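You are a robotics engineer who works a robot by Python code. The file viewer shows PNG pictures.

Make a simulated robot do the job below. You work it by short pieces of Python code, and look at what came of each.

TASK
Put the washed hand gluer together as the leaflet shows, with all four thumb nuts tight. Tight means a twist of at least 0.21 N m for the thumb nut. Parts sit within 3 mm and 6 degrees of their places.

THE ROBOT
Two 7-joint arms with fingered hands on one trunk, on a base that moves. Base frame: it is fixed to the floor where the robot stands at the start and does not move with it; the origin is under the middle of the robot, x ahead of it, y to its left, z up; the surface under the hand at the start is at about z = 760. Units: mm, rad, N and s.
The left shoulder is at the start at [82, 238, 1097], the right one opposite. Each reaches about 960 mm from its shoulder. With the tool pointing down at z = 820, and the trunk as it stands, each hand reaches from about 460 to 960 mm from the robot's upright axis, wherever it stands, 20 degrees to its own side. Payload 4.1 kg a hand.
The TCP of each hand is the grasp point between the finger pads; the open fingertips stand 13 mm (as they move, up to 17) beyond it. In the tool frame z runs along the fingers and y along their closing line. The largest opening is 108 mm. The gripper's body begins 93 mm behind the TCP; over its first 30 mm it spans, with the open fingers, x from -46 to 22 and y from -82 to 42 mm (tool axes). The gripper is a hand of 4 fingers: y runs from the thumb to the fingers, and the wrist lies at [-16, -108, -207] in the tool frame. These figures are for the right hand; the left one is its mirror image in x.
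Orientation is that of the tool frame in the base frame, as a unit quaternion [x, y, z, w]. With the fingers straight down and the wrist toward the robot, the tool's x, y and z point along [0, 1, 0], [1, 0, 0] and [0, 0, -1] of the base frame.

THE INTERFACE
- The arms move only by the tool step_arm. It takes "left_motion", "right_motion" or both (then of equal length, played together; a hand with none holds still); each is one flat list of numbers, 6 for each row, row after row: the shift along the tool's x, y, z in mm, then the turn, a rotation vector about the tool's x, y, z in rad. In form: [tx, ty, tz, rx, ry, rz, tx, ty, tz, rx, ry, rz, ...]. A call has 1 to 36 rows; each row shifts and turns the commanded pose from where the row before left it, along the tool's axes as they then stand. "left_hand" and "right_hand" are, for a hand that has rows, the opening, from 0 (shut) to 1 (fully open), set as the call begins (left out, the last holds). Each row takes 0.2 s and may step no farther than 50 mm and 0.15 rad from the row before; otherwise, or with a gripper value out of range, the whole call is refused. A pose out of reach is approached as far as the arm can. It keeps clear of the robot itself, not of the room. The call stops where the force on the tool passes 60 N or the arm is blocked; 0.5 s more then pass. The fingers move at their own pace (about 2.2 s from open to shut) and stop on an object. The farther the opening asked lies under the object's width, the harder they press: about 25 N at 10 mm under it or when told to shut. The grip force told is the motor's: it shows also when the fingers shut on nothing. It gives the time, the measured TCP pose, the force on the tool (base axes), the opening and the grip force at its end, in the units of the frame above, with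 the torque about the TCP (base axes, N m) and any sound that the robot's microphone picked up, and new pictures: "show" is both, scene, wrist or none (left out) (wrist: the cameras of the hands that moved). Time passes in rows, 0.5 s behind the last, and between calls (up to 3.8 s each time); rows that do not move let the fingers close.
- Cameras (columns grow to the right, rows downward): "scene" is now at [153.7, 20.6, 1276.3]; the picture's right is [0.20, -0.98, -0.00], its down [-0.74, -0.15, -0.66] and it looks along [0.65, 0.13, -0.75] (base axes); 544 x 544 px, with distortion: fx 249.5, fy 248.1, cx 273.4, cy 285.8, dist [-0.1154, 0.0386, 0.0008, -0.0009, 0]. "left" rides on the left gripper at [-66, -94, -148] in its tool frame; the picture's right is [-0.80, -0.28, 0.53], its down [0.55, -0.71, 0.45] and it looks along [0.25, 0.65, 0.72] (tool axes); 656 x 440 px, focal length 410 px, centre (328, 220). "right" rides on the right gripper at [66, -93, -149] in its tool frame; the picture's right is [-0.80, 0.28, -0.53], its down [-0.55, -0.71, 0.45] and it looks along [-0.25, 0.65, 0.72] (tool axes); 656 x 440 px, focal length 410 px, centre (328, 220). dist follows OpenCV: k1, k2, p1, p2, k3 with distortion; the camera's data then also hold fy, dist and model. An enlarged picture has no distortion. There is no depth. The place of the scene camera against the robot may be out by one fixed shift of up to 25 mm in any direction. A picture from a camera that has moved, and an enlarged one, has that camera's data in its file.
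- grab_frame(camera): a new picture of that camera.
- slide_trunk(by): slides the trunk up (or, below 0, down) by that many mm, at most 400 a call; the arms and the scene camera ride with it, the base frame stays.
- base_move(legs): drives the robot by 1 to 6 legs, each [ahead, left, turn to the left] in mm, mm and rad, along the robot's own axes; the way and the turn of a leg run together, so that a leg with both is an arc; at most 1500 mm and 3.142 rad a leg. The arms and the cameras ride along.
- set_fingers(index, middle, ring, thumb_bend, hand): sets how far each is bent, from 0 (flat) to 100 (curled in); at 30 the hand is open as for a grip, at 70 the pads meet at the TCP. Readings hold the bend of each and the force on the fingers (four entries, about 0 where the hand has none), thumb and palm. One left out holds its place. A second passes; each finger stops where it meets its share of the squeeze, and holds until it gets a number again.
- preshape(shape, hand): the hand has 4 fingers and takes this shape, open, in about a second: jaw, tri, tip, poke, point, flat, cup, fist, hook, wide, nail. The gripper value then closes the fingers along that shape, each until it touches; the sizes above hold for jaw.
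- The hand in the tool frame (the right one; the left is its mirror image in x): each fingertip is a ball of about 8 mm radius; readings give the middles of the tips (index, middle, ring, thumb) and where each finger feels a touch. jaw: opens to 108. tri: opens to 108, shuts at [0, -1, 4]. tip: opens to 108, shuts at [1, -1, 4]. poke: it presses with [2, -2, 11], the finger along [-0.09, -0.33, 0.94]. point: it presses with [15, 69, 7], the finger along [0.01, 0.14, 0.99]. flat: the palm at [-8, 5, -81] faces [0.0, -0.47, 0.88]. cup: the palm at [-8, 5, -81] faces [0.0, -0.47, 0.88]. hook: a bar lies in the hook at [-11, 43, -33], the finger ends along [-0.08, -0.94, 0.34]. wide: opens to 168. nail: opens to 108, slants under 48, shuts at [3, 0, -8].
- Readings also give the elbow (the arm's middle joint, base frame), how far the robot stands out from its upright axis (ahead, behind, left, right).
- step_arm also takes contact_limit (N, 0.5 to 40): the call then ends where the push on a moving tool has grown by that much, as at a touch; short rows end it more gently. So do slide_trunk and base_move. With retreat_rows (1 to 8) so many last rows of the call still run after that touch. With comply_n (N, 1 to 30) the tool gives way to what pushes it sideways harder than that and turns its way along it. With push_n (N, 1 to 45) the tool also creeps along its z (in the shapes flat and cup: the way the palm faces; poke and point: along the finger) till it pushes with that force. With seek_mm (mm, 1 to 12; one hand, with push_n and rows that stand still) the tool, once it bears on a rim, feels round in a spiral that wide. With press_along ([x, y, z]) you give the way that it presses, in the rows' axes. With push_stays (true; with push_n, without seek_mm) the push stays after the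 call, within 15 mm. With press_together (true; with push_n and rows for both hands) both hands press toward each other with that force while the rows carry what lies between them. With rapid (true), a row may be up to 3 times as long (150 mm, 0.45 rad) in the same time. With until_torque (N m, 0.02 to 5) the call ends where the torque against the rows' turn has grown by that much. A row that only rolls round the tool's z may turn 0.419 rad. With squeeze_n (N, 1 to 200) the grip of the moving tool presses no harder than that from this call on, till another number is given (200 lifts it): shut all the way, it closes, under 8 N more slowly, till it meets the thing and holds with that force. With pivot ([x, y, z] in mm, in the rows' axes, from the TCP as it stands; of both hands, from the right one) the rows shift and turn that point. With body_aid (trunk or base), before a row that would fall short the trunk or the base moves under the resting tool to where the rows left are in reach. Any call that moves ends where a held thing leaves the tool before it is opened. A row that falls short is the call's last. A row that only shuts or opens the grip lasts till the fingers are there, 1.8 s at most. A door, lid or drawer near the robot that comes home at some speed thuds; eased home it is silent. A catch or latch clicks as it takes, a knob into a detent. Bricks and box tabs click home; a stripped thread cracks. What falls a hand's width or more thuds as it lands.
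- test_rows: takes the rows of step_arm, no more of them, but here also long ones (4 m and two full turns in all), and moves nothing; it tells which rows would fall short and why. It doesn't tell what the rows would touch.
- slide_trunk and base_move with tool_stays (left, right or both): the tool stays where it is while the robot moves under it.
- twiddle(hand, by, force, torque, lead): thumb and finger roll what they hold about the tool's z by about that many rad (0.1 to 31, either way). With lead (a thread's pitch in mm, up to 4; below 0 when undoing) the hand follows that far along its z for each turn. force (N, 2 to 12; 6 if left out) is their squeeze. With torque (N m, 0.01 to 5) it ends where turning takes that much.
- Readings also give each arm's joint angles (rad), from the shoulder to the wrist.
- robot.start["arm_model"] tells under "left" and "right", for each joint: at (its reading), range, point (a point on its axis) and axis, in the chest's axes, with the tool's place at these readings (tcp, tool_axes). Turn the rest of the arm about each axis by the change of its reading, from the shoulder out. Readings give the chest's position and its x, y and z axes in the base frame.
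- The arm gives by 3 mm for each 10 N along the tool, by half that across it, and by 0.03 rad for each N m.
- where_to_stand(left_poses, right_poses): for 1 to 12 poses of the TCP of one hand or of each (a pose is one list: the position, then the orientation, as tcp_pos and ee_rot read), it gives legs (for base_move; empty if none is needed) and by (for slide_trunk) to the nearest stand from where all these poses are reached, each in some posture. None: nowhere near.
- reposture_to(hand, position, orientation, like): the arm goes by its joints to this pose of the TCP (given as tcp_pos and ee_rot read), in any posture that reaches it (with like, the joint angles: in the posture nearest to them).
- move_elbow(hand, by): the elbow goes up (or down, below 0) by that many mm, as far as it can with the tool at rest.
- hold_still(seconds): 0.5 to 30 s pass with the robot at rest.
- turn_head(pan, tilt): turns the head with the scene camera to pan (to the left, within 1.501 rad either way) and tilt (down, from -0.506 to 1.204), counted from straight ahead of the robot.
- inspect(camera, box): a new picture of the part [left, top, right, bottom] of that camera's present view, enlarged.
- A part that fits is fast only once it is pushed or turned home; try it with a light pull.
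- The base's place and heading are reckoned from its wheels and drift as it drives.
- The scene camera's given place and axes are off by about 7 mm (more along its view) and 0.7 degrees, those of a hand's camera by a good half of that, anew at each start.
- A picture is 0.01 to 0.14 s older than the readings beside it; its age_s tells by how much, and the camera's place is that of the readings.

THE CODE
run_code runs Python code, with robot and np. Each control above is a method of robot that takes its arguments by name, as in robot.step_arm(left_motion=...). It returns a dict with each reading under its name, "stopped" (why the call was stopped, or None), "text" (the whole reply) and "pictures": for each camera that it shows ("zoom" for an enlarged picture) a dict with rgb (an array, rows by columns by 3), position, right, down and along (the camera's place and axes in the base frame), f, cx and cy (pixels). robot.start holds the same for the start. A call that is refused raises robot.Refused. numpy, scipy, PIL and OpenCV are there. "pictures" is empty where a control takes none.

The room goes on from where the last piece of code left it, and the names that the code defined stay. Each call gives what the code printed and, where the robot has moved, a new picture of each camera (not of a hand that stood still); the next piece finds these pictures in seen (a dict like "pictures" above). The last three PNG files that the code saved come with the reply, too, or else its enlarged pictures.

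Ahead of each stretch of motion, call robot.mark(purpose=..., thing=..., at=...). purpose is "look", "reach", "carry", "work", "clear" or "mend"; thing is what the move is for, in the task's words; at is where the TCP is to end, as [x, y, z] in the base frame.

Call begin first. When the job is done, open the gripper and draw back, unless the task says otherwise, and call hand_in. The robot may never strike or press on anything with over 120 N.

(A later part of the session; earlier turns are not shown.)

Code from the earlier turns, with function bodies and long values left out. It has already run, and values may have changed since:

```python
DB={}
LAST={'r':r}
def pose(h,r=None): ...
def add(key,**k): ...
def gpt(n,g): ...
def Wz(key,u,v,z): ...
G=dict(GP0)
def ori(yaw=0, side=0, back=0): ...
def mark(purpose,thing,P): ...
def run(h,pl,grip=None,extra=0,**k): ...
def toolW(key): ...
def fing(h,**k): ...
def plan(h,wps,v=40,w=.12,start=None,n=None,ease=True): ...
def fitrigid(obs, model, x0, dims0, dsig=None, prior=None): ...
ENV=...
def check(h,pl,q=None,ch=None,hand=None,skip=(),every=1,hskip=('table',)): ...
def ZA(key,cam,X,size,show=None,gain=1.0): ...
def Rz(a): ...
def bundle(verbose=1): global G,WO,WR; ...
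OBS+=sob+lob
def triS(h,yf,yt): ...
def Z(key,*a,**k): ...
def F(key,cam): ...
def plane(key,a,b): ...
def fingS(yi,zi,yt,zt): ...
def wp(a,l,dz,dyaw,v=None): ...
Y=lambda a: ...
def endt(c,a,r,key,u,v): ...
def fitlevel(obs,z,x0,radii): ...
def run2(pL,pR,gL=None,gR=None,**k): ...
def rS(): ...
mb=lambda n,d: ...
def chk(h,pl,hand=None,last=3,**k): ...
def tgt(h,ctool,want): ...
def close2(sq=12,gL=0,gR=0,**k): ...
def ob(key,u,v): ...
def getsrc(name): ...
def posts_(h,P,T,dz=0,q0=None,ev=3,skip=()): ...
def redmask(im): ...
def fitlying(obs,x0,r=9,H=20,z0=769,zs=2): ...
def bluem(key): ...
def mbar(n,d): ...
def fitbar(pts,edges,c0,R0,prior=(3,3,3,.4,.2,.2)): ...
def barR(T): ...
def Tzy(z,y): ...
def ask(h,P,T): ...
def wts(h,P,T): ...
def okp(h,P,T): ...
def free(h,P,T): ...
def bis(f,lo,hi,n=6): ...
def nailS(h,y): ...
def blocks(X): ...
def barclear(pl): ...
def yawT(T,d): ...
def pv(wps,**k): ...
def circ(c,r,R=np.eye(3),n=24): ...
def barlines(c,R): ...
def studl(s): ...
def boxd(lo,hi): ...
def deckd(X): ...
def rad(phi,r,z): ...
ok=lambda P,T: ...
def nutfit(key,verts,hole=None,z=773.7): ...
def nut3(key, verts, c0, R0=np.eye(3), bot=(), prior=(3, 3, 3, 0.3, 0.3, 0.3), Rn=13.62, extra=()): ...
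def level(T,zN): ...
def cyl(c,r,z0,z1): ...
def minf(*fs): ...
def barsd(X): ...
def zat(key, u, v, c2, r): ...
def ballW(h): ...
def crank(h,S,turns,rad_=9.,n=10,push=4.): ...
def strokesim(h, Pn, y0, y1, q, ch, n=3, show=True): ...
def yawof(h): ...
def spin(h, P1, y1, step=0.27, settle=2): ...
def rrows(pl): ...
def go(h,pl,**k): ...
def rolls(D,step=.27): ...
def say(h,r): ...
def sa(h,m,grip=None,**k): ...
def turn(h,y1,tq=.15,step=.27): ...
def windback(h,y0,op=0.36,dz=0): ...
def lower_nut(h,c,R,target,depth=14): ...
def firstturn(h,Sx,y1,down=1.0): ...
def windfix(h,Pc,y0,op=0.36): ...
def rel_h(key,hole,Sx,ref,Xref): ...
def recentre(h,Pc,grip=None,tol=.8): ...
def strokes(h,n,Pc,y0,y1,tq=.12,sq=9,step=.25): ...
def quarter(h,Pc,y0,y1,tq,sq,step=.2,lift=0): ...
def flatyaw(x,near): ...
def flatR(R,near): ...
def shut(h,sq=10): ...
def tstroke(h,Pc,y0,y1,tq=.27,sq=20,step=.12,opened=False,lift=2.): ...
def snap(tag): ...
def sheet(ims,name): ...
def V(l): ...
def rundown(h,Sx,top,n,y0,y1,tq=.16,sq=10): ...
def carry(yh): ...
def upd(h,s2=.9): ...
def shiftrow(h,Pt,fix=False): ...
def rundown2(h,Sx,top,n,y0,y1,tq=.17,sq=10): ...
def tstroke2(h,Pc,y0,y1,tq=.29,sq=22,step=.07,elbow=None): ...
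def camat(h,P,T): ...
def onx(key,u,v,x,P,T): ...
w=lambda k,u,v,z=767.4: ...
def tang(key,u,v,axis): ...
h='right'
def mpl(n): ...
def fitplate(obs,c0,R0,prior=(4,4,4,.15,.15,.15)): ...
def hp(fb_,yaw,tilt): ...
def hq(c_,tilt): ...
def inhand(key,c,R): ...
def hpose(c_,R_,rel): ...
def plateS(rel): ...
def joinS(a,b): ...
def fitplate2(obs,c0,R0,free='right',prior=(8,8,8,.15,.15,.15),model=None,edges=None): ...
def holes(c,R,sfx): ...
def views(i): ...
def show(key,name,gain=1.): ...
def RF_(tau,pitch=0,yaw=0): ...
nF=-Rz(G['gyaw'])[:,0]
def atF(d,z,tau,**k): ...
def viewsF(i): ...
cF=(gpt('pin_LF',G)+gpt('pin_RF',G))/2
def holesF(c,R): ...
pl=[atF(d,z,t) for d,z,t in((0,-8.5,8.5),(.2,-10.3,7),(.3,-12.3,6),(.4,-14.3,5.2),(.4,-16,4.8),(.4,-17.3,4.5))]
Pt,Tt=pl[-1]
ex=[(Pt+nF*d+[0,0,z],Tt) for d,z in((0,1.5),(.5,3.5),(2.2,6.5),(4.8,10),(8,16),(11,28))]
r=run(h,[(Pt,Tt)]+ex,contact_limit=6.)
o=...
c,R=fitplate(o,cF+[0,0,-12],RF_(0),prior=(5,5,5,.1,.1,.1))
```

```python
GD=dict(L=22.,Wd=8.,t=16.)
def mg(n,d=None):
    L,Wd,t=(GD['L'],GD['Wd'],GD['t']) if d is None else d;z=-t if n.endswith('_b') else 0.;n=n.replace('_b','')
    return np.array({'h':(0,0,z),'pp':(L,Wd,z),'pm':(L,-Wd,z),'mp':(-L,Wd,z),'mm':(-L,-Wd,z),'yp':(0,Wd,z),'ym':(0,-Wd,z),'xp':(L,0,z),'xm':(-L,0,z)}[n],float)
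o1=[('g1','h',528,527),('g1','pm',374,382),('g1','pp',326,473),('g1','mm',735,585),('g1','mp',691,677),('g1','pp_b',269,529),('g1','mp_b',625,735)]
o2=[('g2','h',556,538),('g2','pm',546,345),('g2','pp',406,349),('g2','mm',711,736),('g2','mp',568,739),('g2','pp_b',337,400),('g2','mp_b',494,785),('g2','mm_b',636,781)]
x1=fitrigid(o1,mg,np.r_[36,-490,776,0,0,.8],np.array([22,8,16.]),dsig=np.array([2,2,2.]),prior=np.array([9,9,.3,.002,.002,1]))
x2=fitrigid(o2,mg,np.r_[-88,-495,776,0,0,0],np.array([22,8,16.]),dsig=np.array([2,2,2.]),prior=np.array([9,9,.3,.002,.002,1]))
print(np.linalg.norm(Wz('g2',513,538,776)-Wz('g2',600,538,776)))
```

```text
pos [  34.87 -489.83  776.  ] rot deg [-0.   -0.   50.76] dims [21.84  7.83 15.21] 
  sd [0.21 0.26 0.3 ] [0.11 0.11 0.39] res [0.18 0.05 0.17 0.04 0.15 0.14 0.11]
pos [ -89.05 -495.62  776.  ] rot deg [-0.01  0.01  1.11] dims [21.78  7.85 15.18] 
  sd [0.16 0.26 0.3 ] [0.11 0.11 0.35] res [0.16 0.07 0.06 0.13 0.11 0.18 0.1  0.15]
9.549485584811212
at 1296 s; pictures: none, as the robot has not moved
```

```python
GD.update(L=21.8,Wd=7.85,t=15.2);ENV['plateF']=boxd([-101,-101,832.5],[-43.5,116,840.5])
g2=np.array([-89.05,-495.6,775.6]);g1=np.array([34.9,-489.8,775.6])
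def gripG(g,yaw,side,off):
    T_=ori(yaw,side,0);return g+Rz(np.radians(yaw))@np.array([0,off,0])+[0,0,-4.6]-T_@np.array([0,-1,3.8]),T_
PgA,TgA=gripG(g2,91.1,5,8);PgB,TgB=gripG(g1,140.8,-5,-8)
pR,pL=gpt('pin_RF',G),gpt('pin_LF',G)
PpA,TpA=gripG(np.r_[pR[:2],855.7],89.4,5,8);PpB,TpB=gripG(np.r_[pL[:2],855.7],269.4,-5,-8)
print(PgA,PpA,PgB,PpB)
P,T=pose(h);HG=triS(h,20,-20)
plA=plan(h,[(P+[-22,-4,45],ori(172,0,-4),30),([-140,-90,950],ori(155),45),([-130,-260,935],ori(125),45),(PgA+[-5,20,75],ori(96,4),45),(PgA+[0,0,26],TgA,25)],w=.13)
Q=chk(h,plA,hand=triS(h,25,-50))
plA2=plan(h,[(PgA+[0,5,40],TgA,25),([-120,-330,900],TgA,45),([-135,-190,915],TpA,45),(PpA+[-30,-10,45],TpA,30),(PpA+[0,0,20],TpA,20),(PpA,TpA,10)],start=(PgA,TgA))
Q=chk(h,plA2,q=Q[-1],hand=HG)
plB=plan(h,[(PpA+[-10,0,30],TpA,20),(PpA+[-50,-60,65],ori(95,3),45),([-90,-320,900],ori(120),45),(PgB+[-8,15,75],ori(137,-4),45),(PgB+[0,0,26],TgB,25),(PgB,TgB)],start=(PpA,TpA),w=.13)
Q=chk(h,plB,q=Q[-1],hand=HG)
plB2=plan(h,[(PgB+[0,5,40],TgB,25),([-40,-350,900],ori(175),45),([-110,-150,960],ori(220),45),([-115,50,945],ori(258,-4),45),(PpB+[-15,-2,55],TpB,30),(PpB+[0,0,20],TpB,20),(PpB,TpB,10)],start=(PgB,TgB),w=.13)
Q2=check(h,plB2,q=Q[-1],hand=HG,every=3)
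```

```text
[ -97.4  -494.76  774.79] [-81.03 -86.71 854.89] [  39.39 -482.71  774.79] [-79.18 103.22 854.89]
right 19 rows; min lim 0.16 min clear [(16, 'thumb', 'silver', '0'), (27, 'thumb', 'silver', '1')] q_end [ 0.6   1.43 -1.42  1.6   2.46 -0.69 -2.06]
right 20 rows; min lim -0.01 min clear [(2, 'index', 'plateF', '19'), (5, 'index', 'plateF', '18')] q_end [ 0.75  0.96 -1.52  2.27  0.67 -0.68  0.04]
right 19 rows; min lim 0.01 min clear [(2, 'index', 'plateF', '0'), (10, 'index', 'plateF', '1')] q_end [ 0.98  0.9  -1.6   0.91  2.16 -1.44 -2.44]
0 [  39. -483.  775.] [ 0.98  0.9  -1.6   0.91  2.16 -1.44 -2.44] lim7 0.56 el [-117. -476. 1228.] (188, 'wrist', 'rack') (140, 'palm', 'rack') SHORT
3 [  36. -470.  831.] [ 1.07  1.03 -1.63  1.18  2.15 -1.43 -2.36] lim6 0.58 el [-126. -506. 1280.] (224, 'wrist', 'wall') (168, 'thumb', 'rack') SHORT
6 [ -21. -384.  886.] [ 1.19  1.17 -1.69  1.76  2.01 -1.37 -2.27] lim6 0.64 el [-141. -529. 1336.] (261, 'wrist', 'nuts') (165, 'curled', 'knob') SHORT
9 [ -68. -291.  926.] [ 1.3   1.1  -1.71  2.11  1.9  -1.41 -2.16] lim4 0.40 el [-114. -504. 1352.] (223, 'wrist', 'nuts') (110, 'thumb', 'knob') SHORT
12 [-104. -192.  956.] [ 1.39  0.86 -1.69  2.28  1.87 -1.5  -2.08] lim4 0.23 el [ -56. -427. 1350.] (224, 'wrist', 'nuts') (55, 'thumb', 'nuts') SHORT
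15 [-113.  -82.  958.] [ 1.47  0.5  -1.67  2.2   1.84 -1.6  -2.11] lim4 0.31 el [ -11. -293. 1334.] (249, 'wrist', 'nuts') (63, 'index', 'nuts') SHORT
18 [-115.   35.  947.] [ 1.54  0.14 -1.67  1.98  1.78 -1.73 -2.28] lim6 0.28 el [ -17. -153. 1318.] (220, 'wrist', 'nuts') (89, 'thumb', 'nuts') SHORT
21 [-93. 101. 908.] [ 1.53 -0.06 -1.74  1.75  1.63 -1.75 -2.54] lim6 0.25 el [ -43.  -86. 1295.] (194, 'wrist', 'nuts') (32, 'thumb', 'bars') SHORT
24 [-79. 103. 866.] [ 1.47 -0.1  -1.82  1.64  1.57 -1.71 -2.61] lim6 0.30 el [ -51.  -82. 1268.] (152, 'wrist', 'nuts') (12, 'middle', 'plateF') SHORT
26 [-79. 103. 855.] [ 1.46 -0.11 -1.83  1.62  1.55 -1.7  -2.62] lim2 0.29 el [ -53.  -80. 1261.] (142, 'wrist', 'nuts') (2, 'middle', 'plateF') SHORT
at 1296 s; pictures: none, as the robot has not moved
```

```python
plA=plan(h,[(P+[-16,-4,42],ori(172,0,-4),30),([-118,-90,945],ori(158),45),([-112,-260,925],ori(130),45),(PgA+[-3,22,75],ori(97,4),45),(PgA+[0,0,24],TgA,25)],w=.13)
Q=chk(h,plA,hand=triS(h,25,-40))
mark('reach','orange guide',PgA)
r=run(h,plA,grip=.37,squeeze_n=8);print(r['right_shape'],r['right_fingertips'])
ZA('ga1','right',g2,130,'a.png',1.3)
```

```text
right 19 rows; min lim 0.25 min clear [(18, 'thumb', 'plateF', '0'), (26, 'thumb', 'nuts', '5')] q_end [ 0.6   1.43 -1.41  1.6   2.45 -0.69 -2.06]
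right t 1300.3 P [ -98.54 -497.    795.8 ] F [0.41 0.91 0.6 ] M [-0.01 -0.04 -0.02] w 40.7 grip 0.1 ff [0.0, 0.0, 0.0, 0.0, 0.0, 0.1]
   q [0.6, 1.428, -1.414, 1.597, 2.457, -0.693, -2.056] elbow [-288.56 -604.91 1291.  ] chest z 1337.4
   err [-1.14 -2.24 -2.99] rot deg [ 0.23  0.25 -0.21]
    ["right joints allow a turn about the tool's z of: [1.745, -3.491]"]
tri [[10.4, 28.7, 5.2], [-9.1, 28.2, 4.5], [-26.7, -8.0, -59.0], [-2.1, -28.8, 3.0]]
at 1300 s; pictures: scene, right, a.png
```

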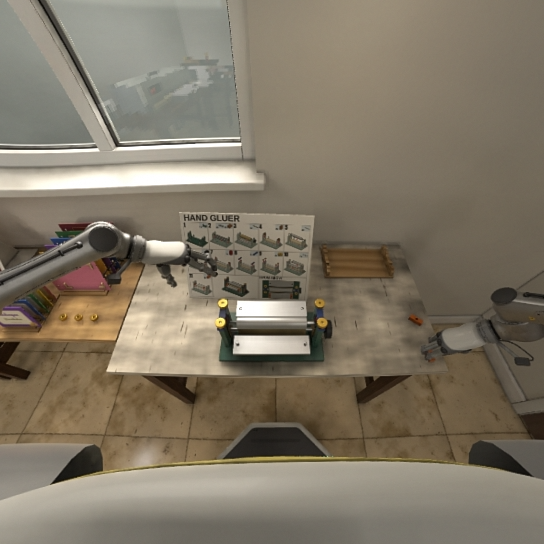

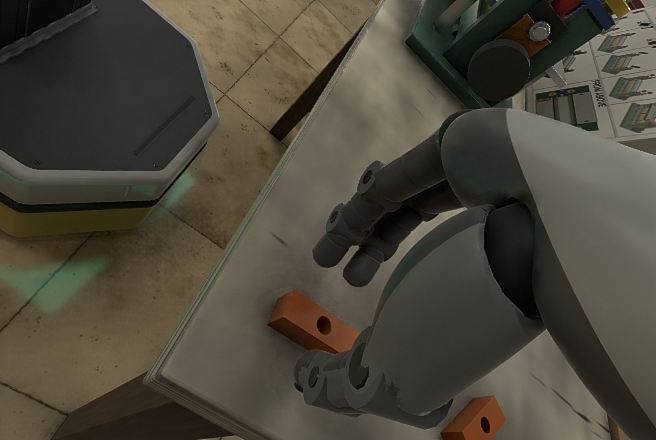

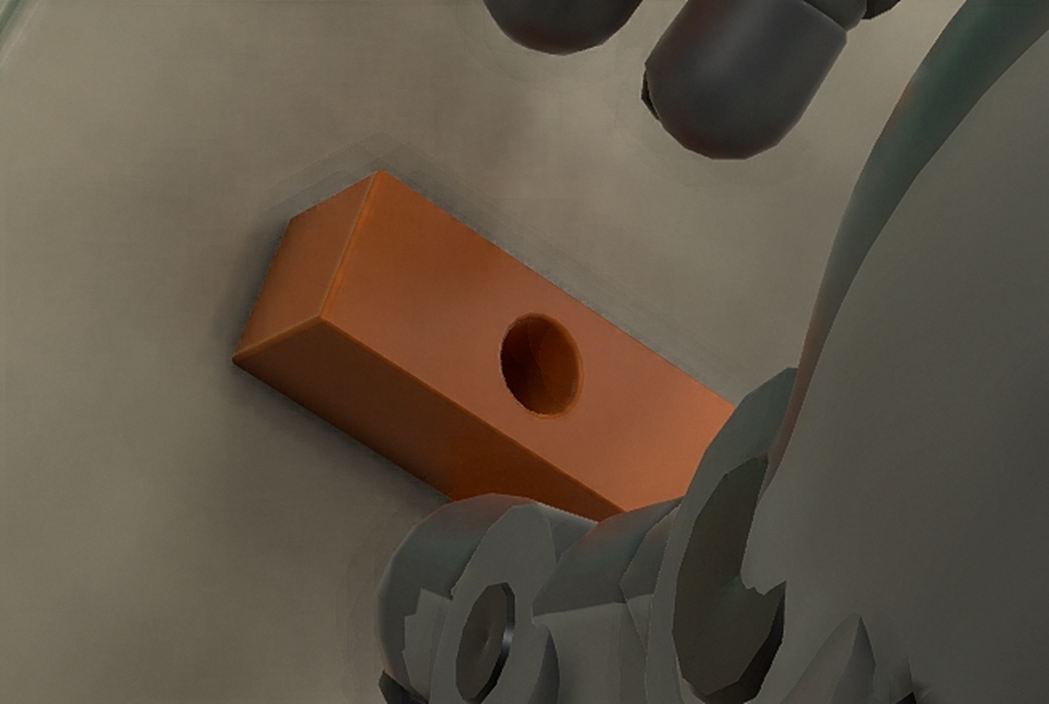

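```python
EG={'yp':0,'ym':0,'xp':1,'xm':1}
def fitg(o,c0,R0,prior):return fitplate2(o,np.array(c0,float),R0,prior=prior,model=mg,edges=EG)
o=[('ga1','h',541,366),('ga1','mp',381,169),('ga1','mm',322,318),('ga1','mp_b',289,220),('ga1','mm_b',231,360),('ga1','yp',735,405),('ga1','ym',622,510),('ga1','ym_b',452,498)]
c,R,Pt,Tt=fitg(o,g2,Rz(np.radians(1.1)),(1,1,.3,.002,.002,.02));print(Pt,pose(h)[0])
yg=np.degrees(np.arctan2(R[1,0],R[0,0]));PgA,TgA=gripG(c,yg+90,5,8);print(PgA,yg)
for t in LAST['r']['right_fingertips']:print((PgA+TgA@np.array(t)).round(1))
```

```text
centre [ -88.61 -495.62  775.63] rot(a,l,z) [-0.03  0.01  1.41] sd [0.84 0.85 0.3 ] [0.11 0.11 0.39] 
  nuis [-0.6  0.  -0.5] [0.17 0.07 0.04] res [ 0.1  0.2  0.2  0.4  0.2  0.   0.  -0. ]
[ -98.11 -497.31  795.63] [ -98.54 -497.    795.8 ]
[ -96.97 -494.83  774.81] 1.4088081333996516
[-107.6 -466.4  768.7]
[ -88.2 -466.4  771.1]
[ -75.3 -502.3  835.9]
[ -93.9 -523.6  772. ]
at 1300 s; pictures: none, as the robot has not moved
```

```python
PgA=PgA+[0,0,.7]
pl=plan(h,[(PgA+[0,0,9],TgA,9),(PgA,TgA,5)],w=.05,start=(Pt,Tt))
mark('reach','orange guide',PgA)
r=run(h,pl,contact_limit=4.)
r=sa(h,[0.]*30,grip=0,squeeze_n=9)
if r['right_finger forces'][4]<5:r=sa(h,[0.]*12)
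print(r['right_finger forces'],r.get('right_touch'),r['right_fingertips'])
Z('ga2','right',[240,235,410,370],'a.png',gain=1.4)
```

```text
right t 1301.7 P [ -97.66 -493.11  777.8 ] F [-0.23  0.21  0.  ] M [-0.    0.02  0.  ] w 40.7 grip 0.1 ff [0.1, 0.1, 0.0, 0.0, 0.1, 0.0]
   q [0.579, 1.384, -1.408, 1.562, 2.438, -0.679, -2.066] elbow [-283.23 -601.39 1272.4 ] chest z 1337.4
   err [-0.69  1.71  2.29] rot deg [-0.2  -0.02 -0.17]
    ["right joints allow a turn about the tool's z of: [1.745, -3.491]"]
  t 1304 P [ -96.1 -492.9  777.2] yaw 91 F [0.5, -0.6, 1.8] Mz -0.03 w 8.1 ff 6.2 9.7 q [ 0.6  1.4 -1.4  1.6  2.4 -0.7 -2.1] 
[6.2, 3.3, 0.0, 0.0, 9.7, 0.0] [[9.5, 3.8, 4.7], [-10.6, 6.1, 4.0], None, [-0.5, -11.0, 3.9]] [[9.8, 9.1, 5.2], [-10.0, 12.0, 3.5], [-27.0, -5.7, -68.8], [0.4, -16.7, 4.6]]
at 1304 s; pictures: scene, right, a.png
```

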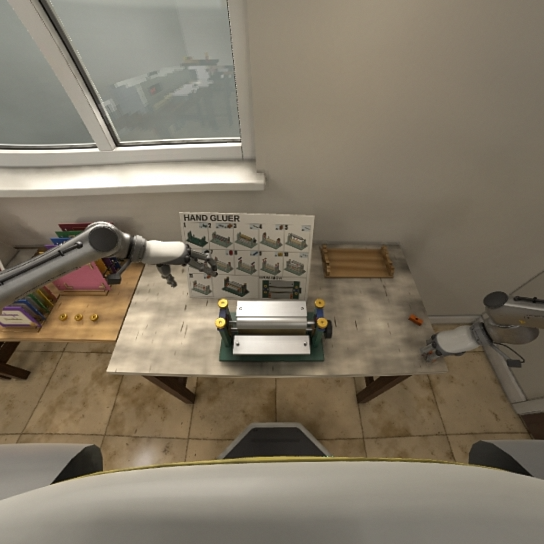

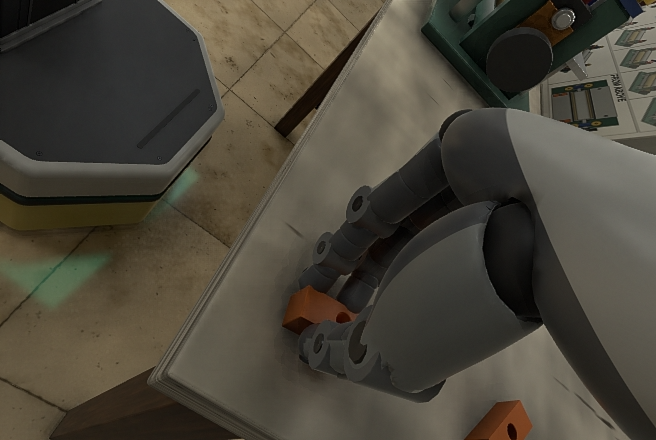

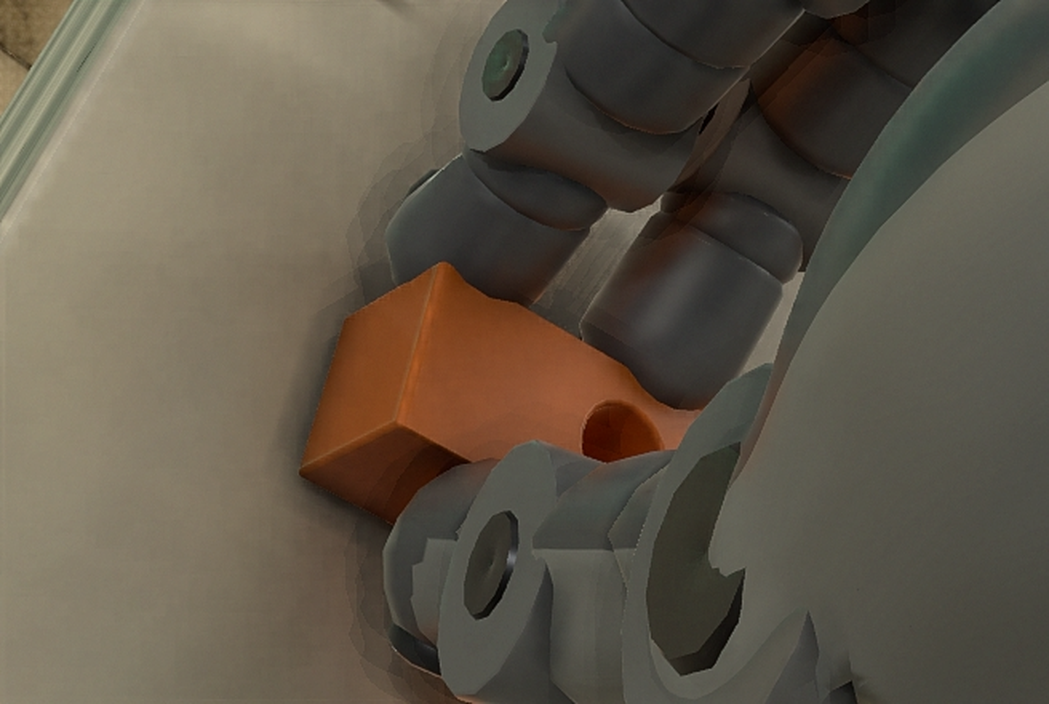

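```python
o=[('ga2','h',624,440),('ga2','mp',443,260),('ga2','mm',399,423),('ga2','mp_b',343,319),('ga2','mm_b',298,473),('ga2','yp',600,353),('ga2','ym',468,461),('ga2','ym_b',392,522)]
c,R,Pt,Tt=fitg(o,c,R,(3,3,.5,.02,.02,.2));rel=(Tt.T@(c-Pt),Tt.T@R);print(rel[0].round(1),[(R.T@(Pt+Tt@np.array(t)-c)).round(1).tolist() for t in LAST['r'][h+'_fingertips']])
Rg_=Rz(G['gyaw'])
def atG(pin,z,d=(0,0)):return hpose(pin+[d[0],d[1],z+15.2],Rg_,rel)
def guideS(rel):
    S_=[np.r_[rel[0]+rel[1]@np.array([x,0,-7.6]),9] for x in(-14,-7,0,7,14)];return np.array(S_),['guide']*5
Ph,Th=atG(pR,7)
pl=plan(h,[(Pt+[0,3,35],Tt,20),([-112,-345,880],Th,45),([-116,-190,893],Th,45),(Ph+[-18,-18,14],Th,25),(Ph,Th,10)],w=.08,start=(Pt,Tt))
Q=check(h,pl,hand=joinS(triS(h,12,-16),guideS(rel)),every=2)
```

```text
centre [ -89.19 -494.05  775.63] rot(a,l,z) [-2.33 -0.47  7.32] sd [1.37 1.39 0.48] [0.58 0.62 0.6 ] 
  nuis [ 0.1 -0.3 -0. ] [ 0.1   0.03 -0.03] res [ 0.7  0.3  0.1  0.3  0.3 -0.3 -0.1 -0.2]
[-8.1 -1.7  2.4] [[-16.4, 12.8, -3.7], [3.4, 13.4, -0.4], [12.6, -8.3, 72.2], [-9.8, -13.9, -3.4]]
0 [ -98. -493.  777.] [ 0.58  1.39 -1.41  1.56  2.44 -0.68 -2.06] lim5 0.42 el [-284. -604. 1275.] (188, 'wrist', 'table') (258, 'curled', 'knob') 
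2 [ -98. -491.  802.] [ 0.61  1.44 -1.42  1.63  2.44 -0.69 -2.03] lim5 0.43 el [-288. -608. 1295.] (212, 'wrist', 'table') (259, 'curled', 'knob') 
4 [-101. -462.  842.] [ 0.67  1.53 -1.46  1.81  2.4  -0.6  -1.89] lim5 0.46 el [-298. -614. 1330.] (245, 'wrist', 'table') (235, 'middle', 'knob') 
6 [-109. -384.  872.] [ 0.84  1.56 -1.64  2.11  2.15 -0.36 -1.5 ] lim4 0.41 el [-290. -612. 1354.] (270, 'wrist', 'table') (170, 'middle', 'knob') 
8 [-114. -299.  886.] [ 0.88  1.5  -1.82  2.3   1.09 -0.17 -0.46] lim4 0.21 el [-272. -606. 1338.] (286, 'wrist', 'table') (104, 'middle', 'knob') 
10 [-116. -216.  893.] [ 0.63  1.34 -1.53  2.37  0.71 -0.41 -0.08] lim4 0.14 el [-269. -597. 1266.] (230, 'wrist', 'nuts') (54, 'guide', 'knob') 
12 [-114. -164.  893.] [ 0.6   1.2  -1.47  2.38  0.61 -0.56  0.04] lim4 0.13 el [-250. -576. 1220.] (195, 'wrist', 'nuts') (28, 'curled', 'nuts') 
14 [-104. -118.  891.] [ 0.62  1.07 -1.44  2.36  0.58 -0.66  0.11] lim4 0.16 el [-224. -547. 1185.] (166, 'wrist', 'nuts') (16, 'guide', 'posts') 
16 [-94. -96. 887.] [ 0.64  1.   -1.44  2.32  0.58 -0.69  0.13] lim4 0.20 el [-208. -530. 1170.] (151, 'wrist', 'nuts') (13, 'curled', 'nuts') 
18 [-83. -87. 878.] [ 0.66  0.96 -1.44  2.27  0.59 -0.69  0.12] lim4 0.24 el [-200. -519. 1163.] (137, 'wrist', 'nuts') (9, 'curled', 'nuts') 
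19 [-81. -85. 876.] [ 0.66  0.95 -1.45  2.26  0.6  -0.68  0.12] lim4 0.25 el [-198. -517. 1162.] (134, 'wrist', 'nuts') (8, 'guide', 'posts')
at 1304 s; pictures: none, as the robot has not moved
```

```python
pl=plan(h,[(Pt+[0,3,35],Tt,18),([-108,-345,878],Th,36),([-112,-190,893],Th,32),(Ph+[-18,-18,14],Th,22),(Ph,Th,10)],w=.08,start=(Pt,Tt))
mark('carry','orange guide',Ph)
r=run(h,pl)
Z('ga3','right',[240,235,410,370],'a.png',gain=1.4)
ZA('ga4','scene',pR+[0,0,10],44,'b.png',1.2)
ZA('ga5','left',pR+[0,0,10],70,'c.png',1.8)
```

```text
right t 1309.8 P [-83.32 -84.11 875.7 ] F [-0.12  0.71  0.3 ] M [-0.01 -0.02  0.01] w 7.0 grip 9.3 ff [5.7, 3.5, 0.0, 0.1, 8.9, 0.0]
   q [0.628, 0.946, -1.422, 2.264, 0.585, -0.703, 0.099] elbow [-204.21 -513.98 1156.9 ] chest z 1339.1
   right_touch [[9.7, 3.9, 5.3], [-9.4, 5.4, 4.0], None, [-0.2, -11.1, 3.2]]
   err [-2.57  1.11 -0.57] rot deg [-0.24 -0.37  0.33]
    ["right joints allow a turn about the tool's z of: [2.443, -4.363]"]
at 1310 s; pictures: scene, right, a.png, b.png, c.png
```

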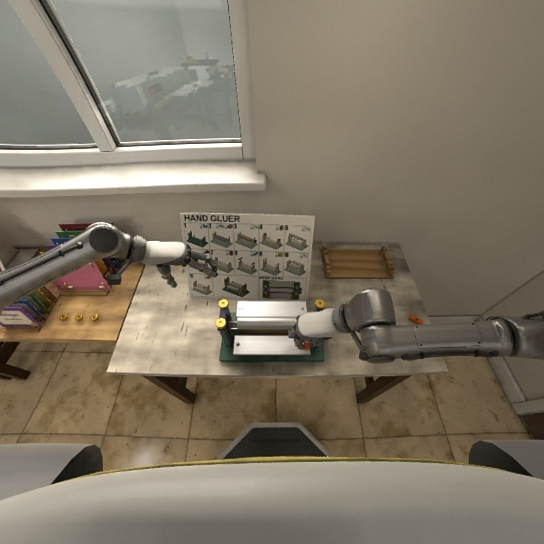

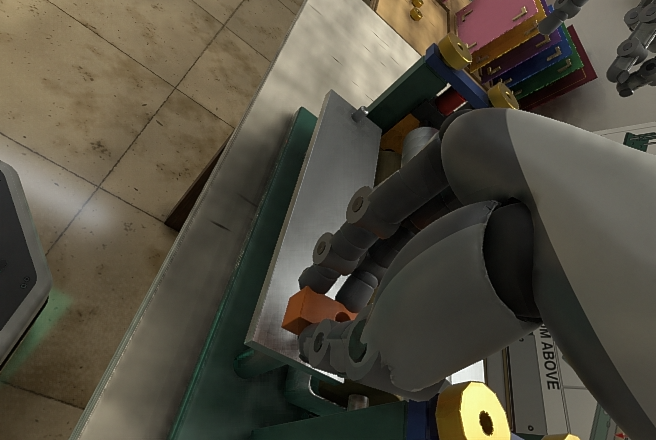

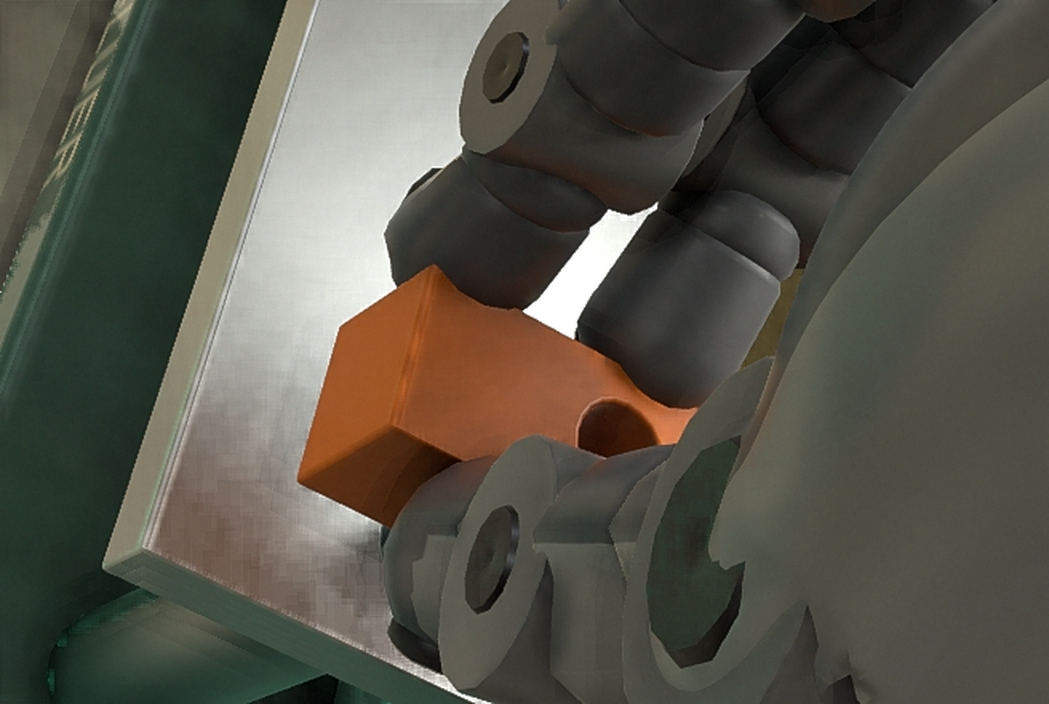

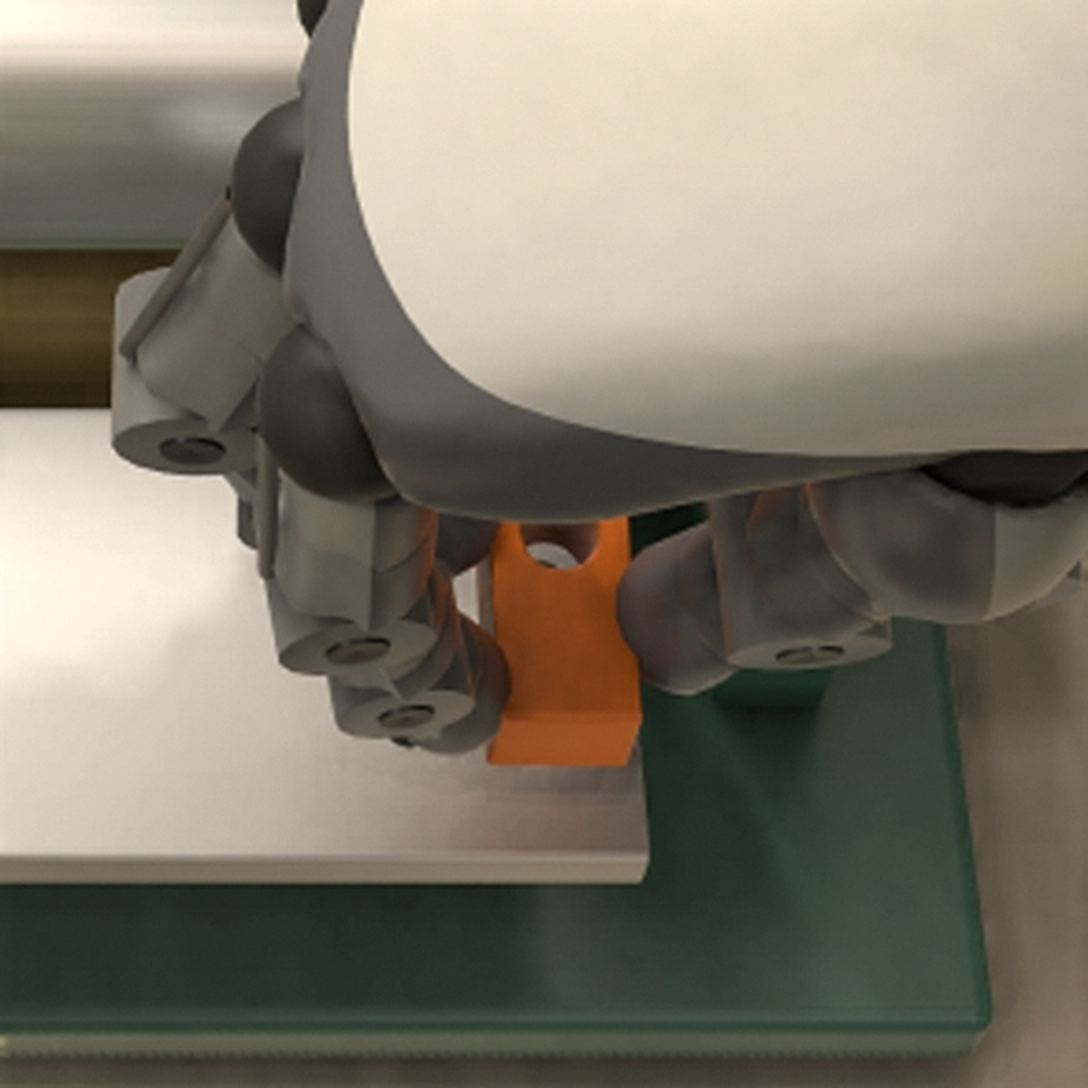

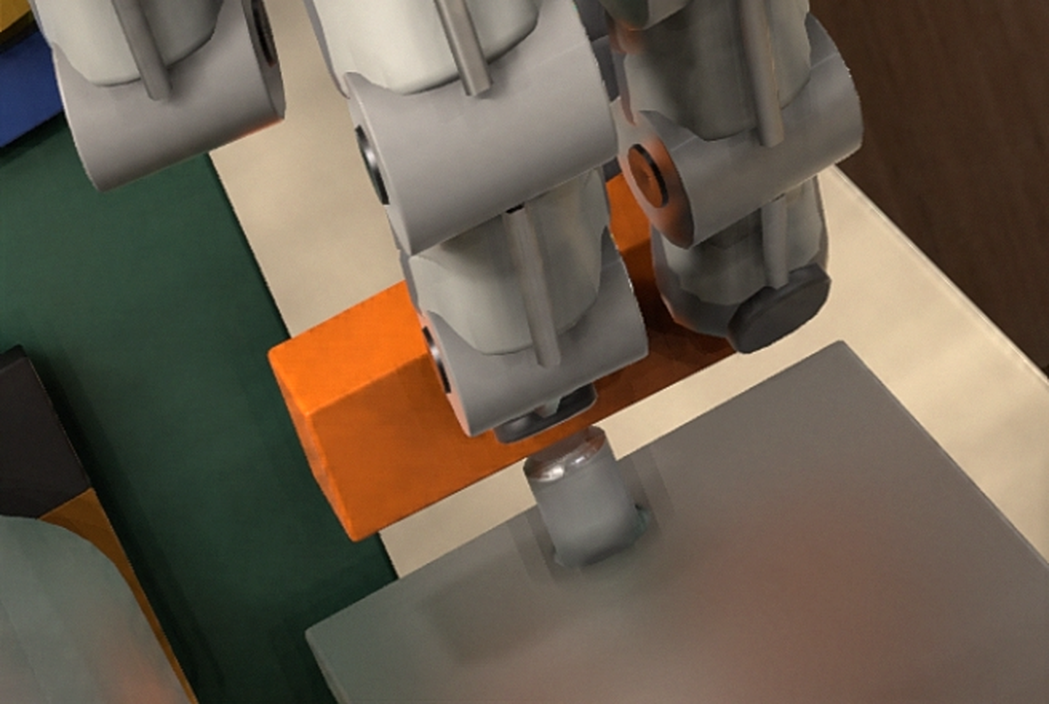

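```python
for n in ['fitg','atG','gripG','hpose','plan','run','run2','add','toolW','guideS','chk']:
    try:
        print(getsrc(n))
    except Exception as e:
        print(n,'ERR',e)
```

```text
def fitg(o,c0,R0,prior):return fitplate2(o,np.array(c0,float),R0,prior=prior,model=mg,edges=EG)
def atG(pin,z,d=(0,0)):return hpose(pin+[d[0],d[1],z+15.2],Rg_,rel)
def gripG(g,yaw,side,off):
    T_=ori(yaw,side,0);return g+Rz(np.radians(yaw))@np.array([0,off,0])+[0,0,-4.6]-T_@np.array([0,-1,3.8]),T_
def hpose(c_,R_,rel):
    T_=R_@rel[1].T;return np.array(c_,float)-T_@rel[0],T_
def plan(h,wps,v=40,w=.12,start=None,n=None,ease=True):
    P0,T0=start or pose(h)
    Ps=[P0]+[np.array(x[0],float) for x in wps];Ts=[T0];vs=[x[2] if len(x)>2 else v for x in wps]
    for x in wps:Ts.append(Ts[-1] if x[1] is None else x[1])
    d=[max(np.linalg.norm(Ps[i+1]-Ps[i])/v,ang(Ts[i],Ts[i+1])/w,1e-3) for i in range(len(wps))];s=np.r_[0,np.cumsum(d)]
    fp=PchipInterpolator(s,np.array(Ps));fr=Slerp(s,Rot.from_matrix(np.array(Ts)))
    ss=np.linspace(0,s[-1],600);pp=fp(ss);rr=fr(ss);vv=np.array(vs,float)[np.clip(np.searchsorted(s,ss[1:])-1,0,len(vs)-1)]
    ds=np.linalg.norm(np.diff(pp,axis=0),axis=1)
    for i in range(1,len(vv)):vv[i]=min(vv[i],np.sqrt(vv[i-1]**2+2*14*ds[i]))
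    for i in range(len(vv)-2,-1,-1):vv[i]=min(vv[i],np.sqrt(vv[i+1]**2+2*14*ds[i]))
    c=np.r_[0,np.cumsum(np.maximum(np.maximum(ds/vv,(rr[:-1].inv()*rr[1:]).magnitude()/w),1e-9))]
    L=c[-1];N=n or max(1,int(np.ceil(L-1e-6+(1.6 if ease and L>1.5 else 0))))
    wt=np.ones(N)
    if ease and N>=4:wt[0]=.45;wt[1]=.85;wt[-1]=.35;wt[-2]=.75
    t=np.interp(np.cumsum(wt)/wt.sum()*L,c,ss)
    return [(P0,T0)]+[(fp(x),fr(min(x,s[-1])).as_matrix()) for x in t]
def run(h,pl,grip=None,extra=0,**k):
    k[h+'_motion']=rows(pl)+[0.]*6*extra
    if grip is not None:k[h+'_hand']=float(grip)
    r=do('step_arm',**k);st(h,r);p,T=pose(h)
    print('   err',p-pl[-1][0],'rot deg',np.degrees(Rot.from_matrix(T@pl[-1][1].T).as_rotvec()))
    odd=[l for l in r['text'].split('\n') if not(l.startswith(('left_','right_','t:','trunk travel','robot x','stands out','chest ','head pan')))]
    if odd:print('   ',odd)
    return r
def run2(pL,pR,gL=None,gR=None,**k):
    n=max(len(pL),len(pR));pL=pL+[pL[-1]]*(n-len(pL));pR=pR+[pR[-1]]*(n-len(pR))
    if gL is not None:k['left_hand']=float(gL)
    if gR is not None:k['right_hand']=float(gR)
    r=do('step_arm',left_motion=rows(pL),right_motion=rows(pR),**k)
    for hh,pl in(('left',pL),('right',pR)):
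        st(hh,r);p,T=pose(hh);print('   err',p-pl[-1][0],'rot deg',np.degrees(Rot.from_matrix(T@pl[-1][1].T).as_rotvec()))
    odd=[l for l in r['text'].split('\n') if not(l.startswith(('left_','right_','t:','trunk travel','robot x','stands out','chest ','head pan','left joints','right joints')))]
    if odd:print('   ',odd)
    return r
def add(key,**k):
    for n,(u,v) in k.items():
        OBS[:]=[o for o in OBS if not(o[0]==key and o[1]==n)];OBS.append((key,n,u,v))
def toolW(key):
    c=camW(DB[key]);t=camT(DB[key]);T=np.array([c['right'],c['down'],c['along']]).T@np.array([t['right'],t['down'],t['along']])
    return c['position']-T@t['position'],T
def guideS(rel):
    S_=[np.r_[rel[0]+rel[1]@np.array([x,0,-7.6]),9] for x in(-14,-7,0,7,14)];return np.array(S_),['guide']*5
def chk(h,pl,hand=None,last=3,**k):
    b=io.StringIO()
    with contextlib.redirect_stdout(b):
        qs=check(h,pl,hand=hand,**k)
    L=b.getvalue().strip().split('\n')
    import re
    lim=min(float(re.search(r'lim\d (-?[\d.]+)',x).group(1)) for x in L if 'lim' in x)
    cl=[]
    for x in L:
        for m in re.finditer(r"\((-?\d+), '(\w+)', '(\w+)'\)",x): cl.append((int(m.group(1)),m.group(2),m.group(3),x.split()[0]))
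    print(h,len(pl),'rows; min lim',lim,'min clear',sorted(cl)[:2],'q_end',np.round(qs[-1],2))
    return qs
at 1310 s; pictures: none, as the robot has not moved
```

```python
print(getsrc('fitplate2'))
print(getsrc('bundle')[:2500])
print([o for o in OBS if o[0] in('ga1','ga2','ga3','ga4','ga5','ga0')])
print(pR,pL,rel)
print(pose('right'),toolW('ga3'))
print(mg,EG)
```

```text
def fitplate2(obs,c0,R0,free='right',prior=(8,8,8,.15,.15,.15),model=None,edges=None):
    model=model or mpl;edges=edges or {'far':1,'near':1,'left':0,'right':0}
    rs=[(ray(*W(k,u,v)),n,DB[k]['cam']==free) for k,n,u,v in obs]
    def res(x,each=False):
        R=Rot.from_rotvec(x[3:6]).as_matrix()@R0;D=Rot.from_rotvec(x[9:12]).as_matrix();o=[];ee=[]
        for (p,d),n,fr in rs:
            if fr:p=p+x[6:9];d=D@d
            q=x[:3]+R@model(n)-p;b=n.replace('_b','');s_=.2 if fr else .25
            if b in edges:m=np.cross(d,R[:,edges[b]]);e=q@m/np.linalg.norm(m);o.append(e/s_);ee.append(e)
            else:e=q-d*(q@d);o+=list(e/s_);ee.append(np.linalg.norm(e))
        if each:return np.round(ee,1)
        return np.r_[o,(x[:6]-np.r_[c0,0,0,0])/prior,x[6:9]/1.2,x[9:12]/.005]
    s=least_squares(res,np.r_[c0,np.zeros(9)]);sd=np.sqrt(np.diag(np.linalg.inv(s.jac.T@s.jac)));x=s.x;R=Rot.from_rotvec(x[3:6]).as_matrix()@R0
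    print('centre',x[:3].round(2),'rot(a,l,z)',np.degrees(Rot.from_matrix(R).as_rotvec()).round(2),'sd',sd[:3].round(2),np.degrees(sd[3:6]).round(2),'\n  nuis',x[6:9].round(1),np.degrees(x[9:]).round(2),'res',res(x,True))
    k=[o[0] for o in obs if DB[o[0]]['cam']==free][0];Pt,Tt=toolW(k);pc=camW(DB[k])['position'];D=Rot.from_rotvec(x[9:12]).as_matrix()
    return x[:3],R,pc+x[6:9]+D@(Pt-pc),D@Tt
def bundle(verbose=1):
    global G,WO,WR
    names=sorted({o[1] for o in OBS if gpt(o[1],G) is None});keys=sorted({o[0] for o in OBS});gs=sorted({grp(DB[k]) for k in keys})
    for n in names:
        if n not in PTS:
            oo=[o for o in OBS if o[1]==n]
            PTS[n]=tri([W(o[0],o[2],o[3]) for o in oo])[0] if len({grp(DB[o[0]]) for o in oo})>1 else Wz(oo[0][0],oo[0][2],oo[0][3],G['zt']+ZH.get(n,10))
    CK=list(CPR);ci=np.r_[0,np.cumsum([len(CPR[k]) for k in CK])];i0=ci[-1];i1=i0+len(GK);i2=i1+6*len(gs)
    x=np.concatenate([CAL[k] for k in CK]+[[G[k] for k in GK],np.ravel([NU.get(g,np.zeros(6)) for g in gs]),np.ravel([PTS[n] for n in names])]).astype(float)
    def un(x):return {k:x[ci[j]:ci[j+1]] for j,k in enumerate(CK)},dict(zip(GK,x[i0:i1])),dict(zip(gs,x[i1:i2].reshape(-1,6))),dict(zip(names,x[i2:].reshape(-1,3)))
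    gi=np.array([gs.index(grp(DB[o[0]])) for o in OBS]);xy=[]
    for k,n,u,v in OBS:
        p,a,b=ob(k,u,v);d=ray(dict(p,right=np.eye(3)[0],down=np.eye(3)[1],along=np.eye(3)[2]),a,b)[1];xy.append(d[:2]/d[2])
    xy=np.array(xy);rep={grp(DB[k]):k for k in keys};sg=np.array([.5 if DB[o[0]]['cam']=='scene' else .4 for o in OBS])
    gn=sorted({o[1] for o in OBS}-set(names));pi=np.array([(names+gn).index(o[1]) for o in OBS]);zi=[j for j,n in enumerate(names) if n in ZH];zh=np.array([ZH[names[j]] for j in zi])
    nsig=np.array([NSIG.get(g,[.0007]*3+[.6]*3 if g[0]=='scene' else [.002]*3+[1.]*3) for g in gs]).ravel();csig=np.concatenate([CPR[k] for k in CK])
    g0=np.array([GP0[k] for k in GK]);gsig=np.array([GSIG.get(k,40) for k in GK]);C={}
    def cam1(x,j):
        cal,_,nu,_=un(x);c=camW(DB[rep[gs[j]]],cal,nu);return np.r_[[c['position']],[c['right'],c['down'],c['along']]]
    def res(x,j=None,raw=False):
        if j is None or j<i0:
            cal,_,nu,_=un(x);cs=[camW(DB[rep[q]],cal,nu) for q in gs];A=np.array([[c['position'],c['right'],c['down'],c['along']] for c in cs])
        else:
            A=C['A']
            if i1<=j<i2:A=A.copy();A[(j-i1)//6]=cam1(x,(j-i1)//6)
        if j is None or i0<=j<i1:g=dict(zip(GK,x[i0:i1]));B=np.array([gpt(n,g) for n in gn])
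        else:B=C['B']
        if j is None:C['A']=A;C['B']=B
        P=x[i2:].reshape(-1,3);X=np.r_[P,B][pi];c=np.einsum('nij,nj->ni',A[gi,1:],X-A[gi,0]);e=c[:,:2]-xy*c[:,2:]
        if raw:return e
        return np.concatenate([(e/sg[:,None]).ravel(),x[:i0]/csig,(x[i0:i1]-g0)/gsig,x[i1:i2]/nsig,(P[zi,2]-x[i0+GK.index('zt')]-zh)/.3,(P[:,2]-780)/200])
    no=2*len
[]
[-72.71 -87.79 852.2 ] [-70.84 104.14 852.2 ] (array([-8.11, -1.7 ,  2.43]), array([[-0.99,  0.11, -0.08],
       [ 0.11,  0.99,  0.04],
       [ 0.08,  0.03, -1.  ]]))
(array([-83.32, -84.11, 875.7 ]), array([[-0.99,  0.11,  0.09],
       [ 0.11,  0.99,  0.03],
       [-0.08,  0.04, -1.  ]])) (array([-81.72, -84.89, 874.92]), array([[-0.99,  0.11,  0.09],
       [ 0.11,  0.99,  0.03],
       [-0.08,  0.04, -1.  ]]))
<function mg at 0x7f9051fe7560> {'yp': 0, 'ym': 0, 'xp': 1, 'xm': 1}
at 1310 s; pictures: none, as the robot has not moved
```

```python
print(getsrc('mg'));print(getsrc('show'));print(getsrc('Z'));print(getsrc('ZA'))
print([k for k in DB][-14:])
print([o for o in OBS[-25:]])
show('ga3','a.png');show('ga4','b.png');show('ga5','c.png')
```

```text
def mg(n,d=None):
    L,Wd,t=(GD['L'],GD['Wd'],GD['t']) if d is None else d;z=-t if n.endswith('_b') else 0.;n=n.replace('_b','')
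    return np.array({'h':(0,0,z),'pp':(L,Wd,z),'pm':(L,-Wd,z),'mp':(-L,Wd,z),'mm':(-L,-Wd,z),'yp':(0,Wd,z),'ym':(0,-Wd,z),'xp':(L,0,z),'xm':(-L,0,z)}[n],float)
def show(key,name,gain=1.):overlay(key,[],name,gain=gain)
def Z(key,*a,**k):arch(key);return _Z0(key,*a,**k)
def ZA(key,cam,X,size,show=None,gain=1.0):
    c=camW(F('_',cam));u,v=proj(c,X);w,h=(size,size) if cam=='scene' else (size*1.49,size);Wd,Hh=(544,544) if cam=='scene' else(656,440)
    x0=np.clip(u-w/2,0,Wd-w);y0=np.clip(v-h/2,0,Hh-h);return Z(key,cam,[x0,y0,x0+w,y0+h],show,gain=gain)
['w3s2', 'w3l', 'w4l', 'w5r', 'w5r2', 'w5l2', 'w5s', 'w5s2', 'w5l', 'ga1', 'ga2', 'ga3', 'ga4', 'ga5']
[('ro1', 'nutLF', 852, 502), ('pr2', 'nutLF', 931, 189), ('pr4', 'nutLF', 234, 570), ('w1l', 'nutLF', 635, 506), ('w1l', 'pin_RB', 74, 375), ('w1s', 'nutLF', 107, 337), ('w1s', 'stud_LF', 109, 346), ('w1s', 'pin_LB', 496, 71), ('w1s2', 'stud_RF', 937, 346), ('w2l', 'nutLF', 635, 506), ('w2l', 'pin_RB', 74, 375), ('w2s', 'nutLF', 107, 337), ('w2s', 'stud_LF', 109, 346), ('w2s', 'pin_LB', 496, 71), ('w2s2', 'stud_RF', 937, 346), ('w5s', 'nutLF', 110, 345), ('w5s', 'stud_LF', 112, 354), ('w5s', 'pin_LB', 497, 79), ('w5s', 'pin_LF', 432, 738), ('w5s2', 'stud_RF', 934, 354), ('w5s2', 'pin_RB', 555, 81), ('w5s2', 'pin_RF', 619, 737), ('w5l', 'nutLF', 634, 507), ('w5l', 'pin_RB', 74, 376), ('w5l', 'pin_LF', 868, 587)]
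at 1310 s; pictures: a.png, b.png, c.png
```

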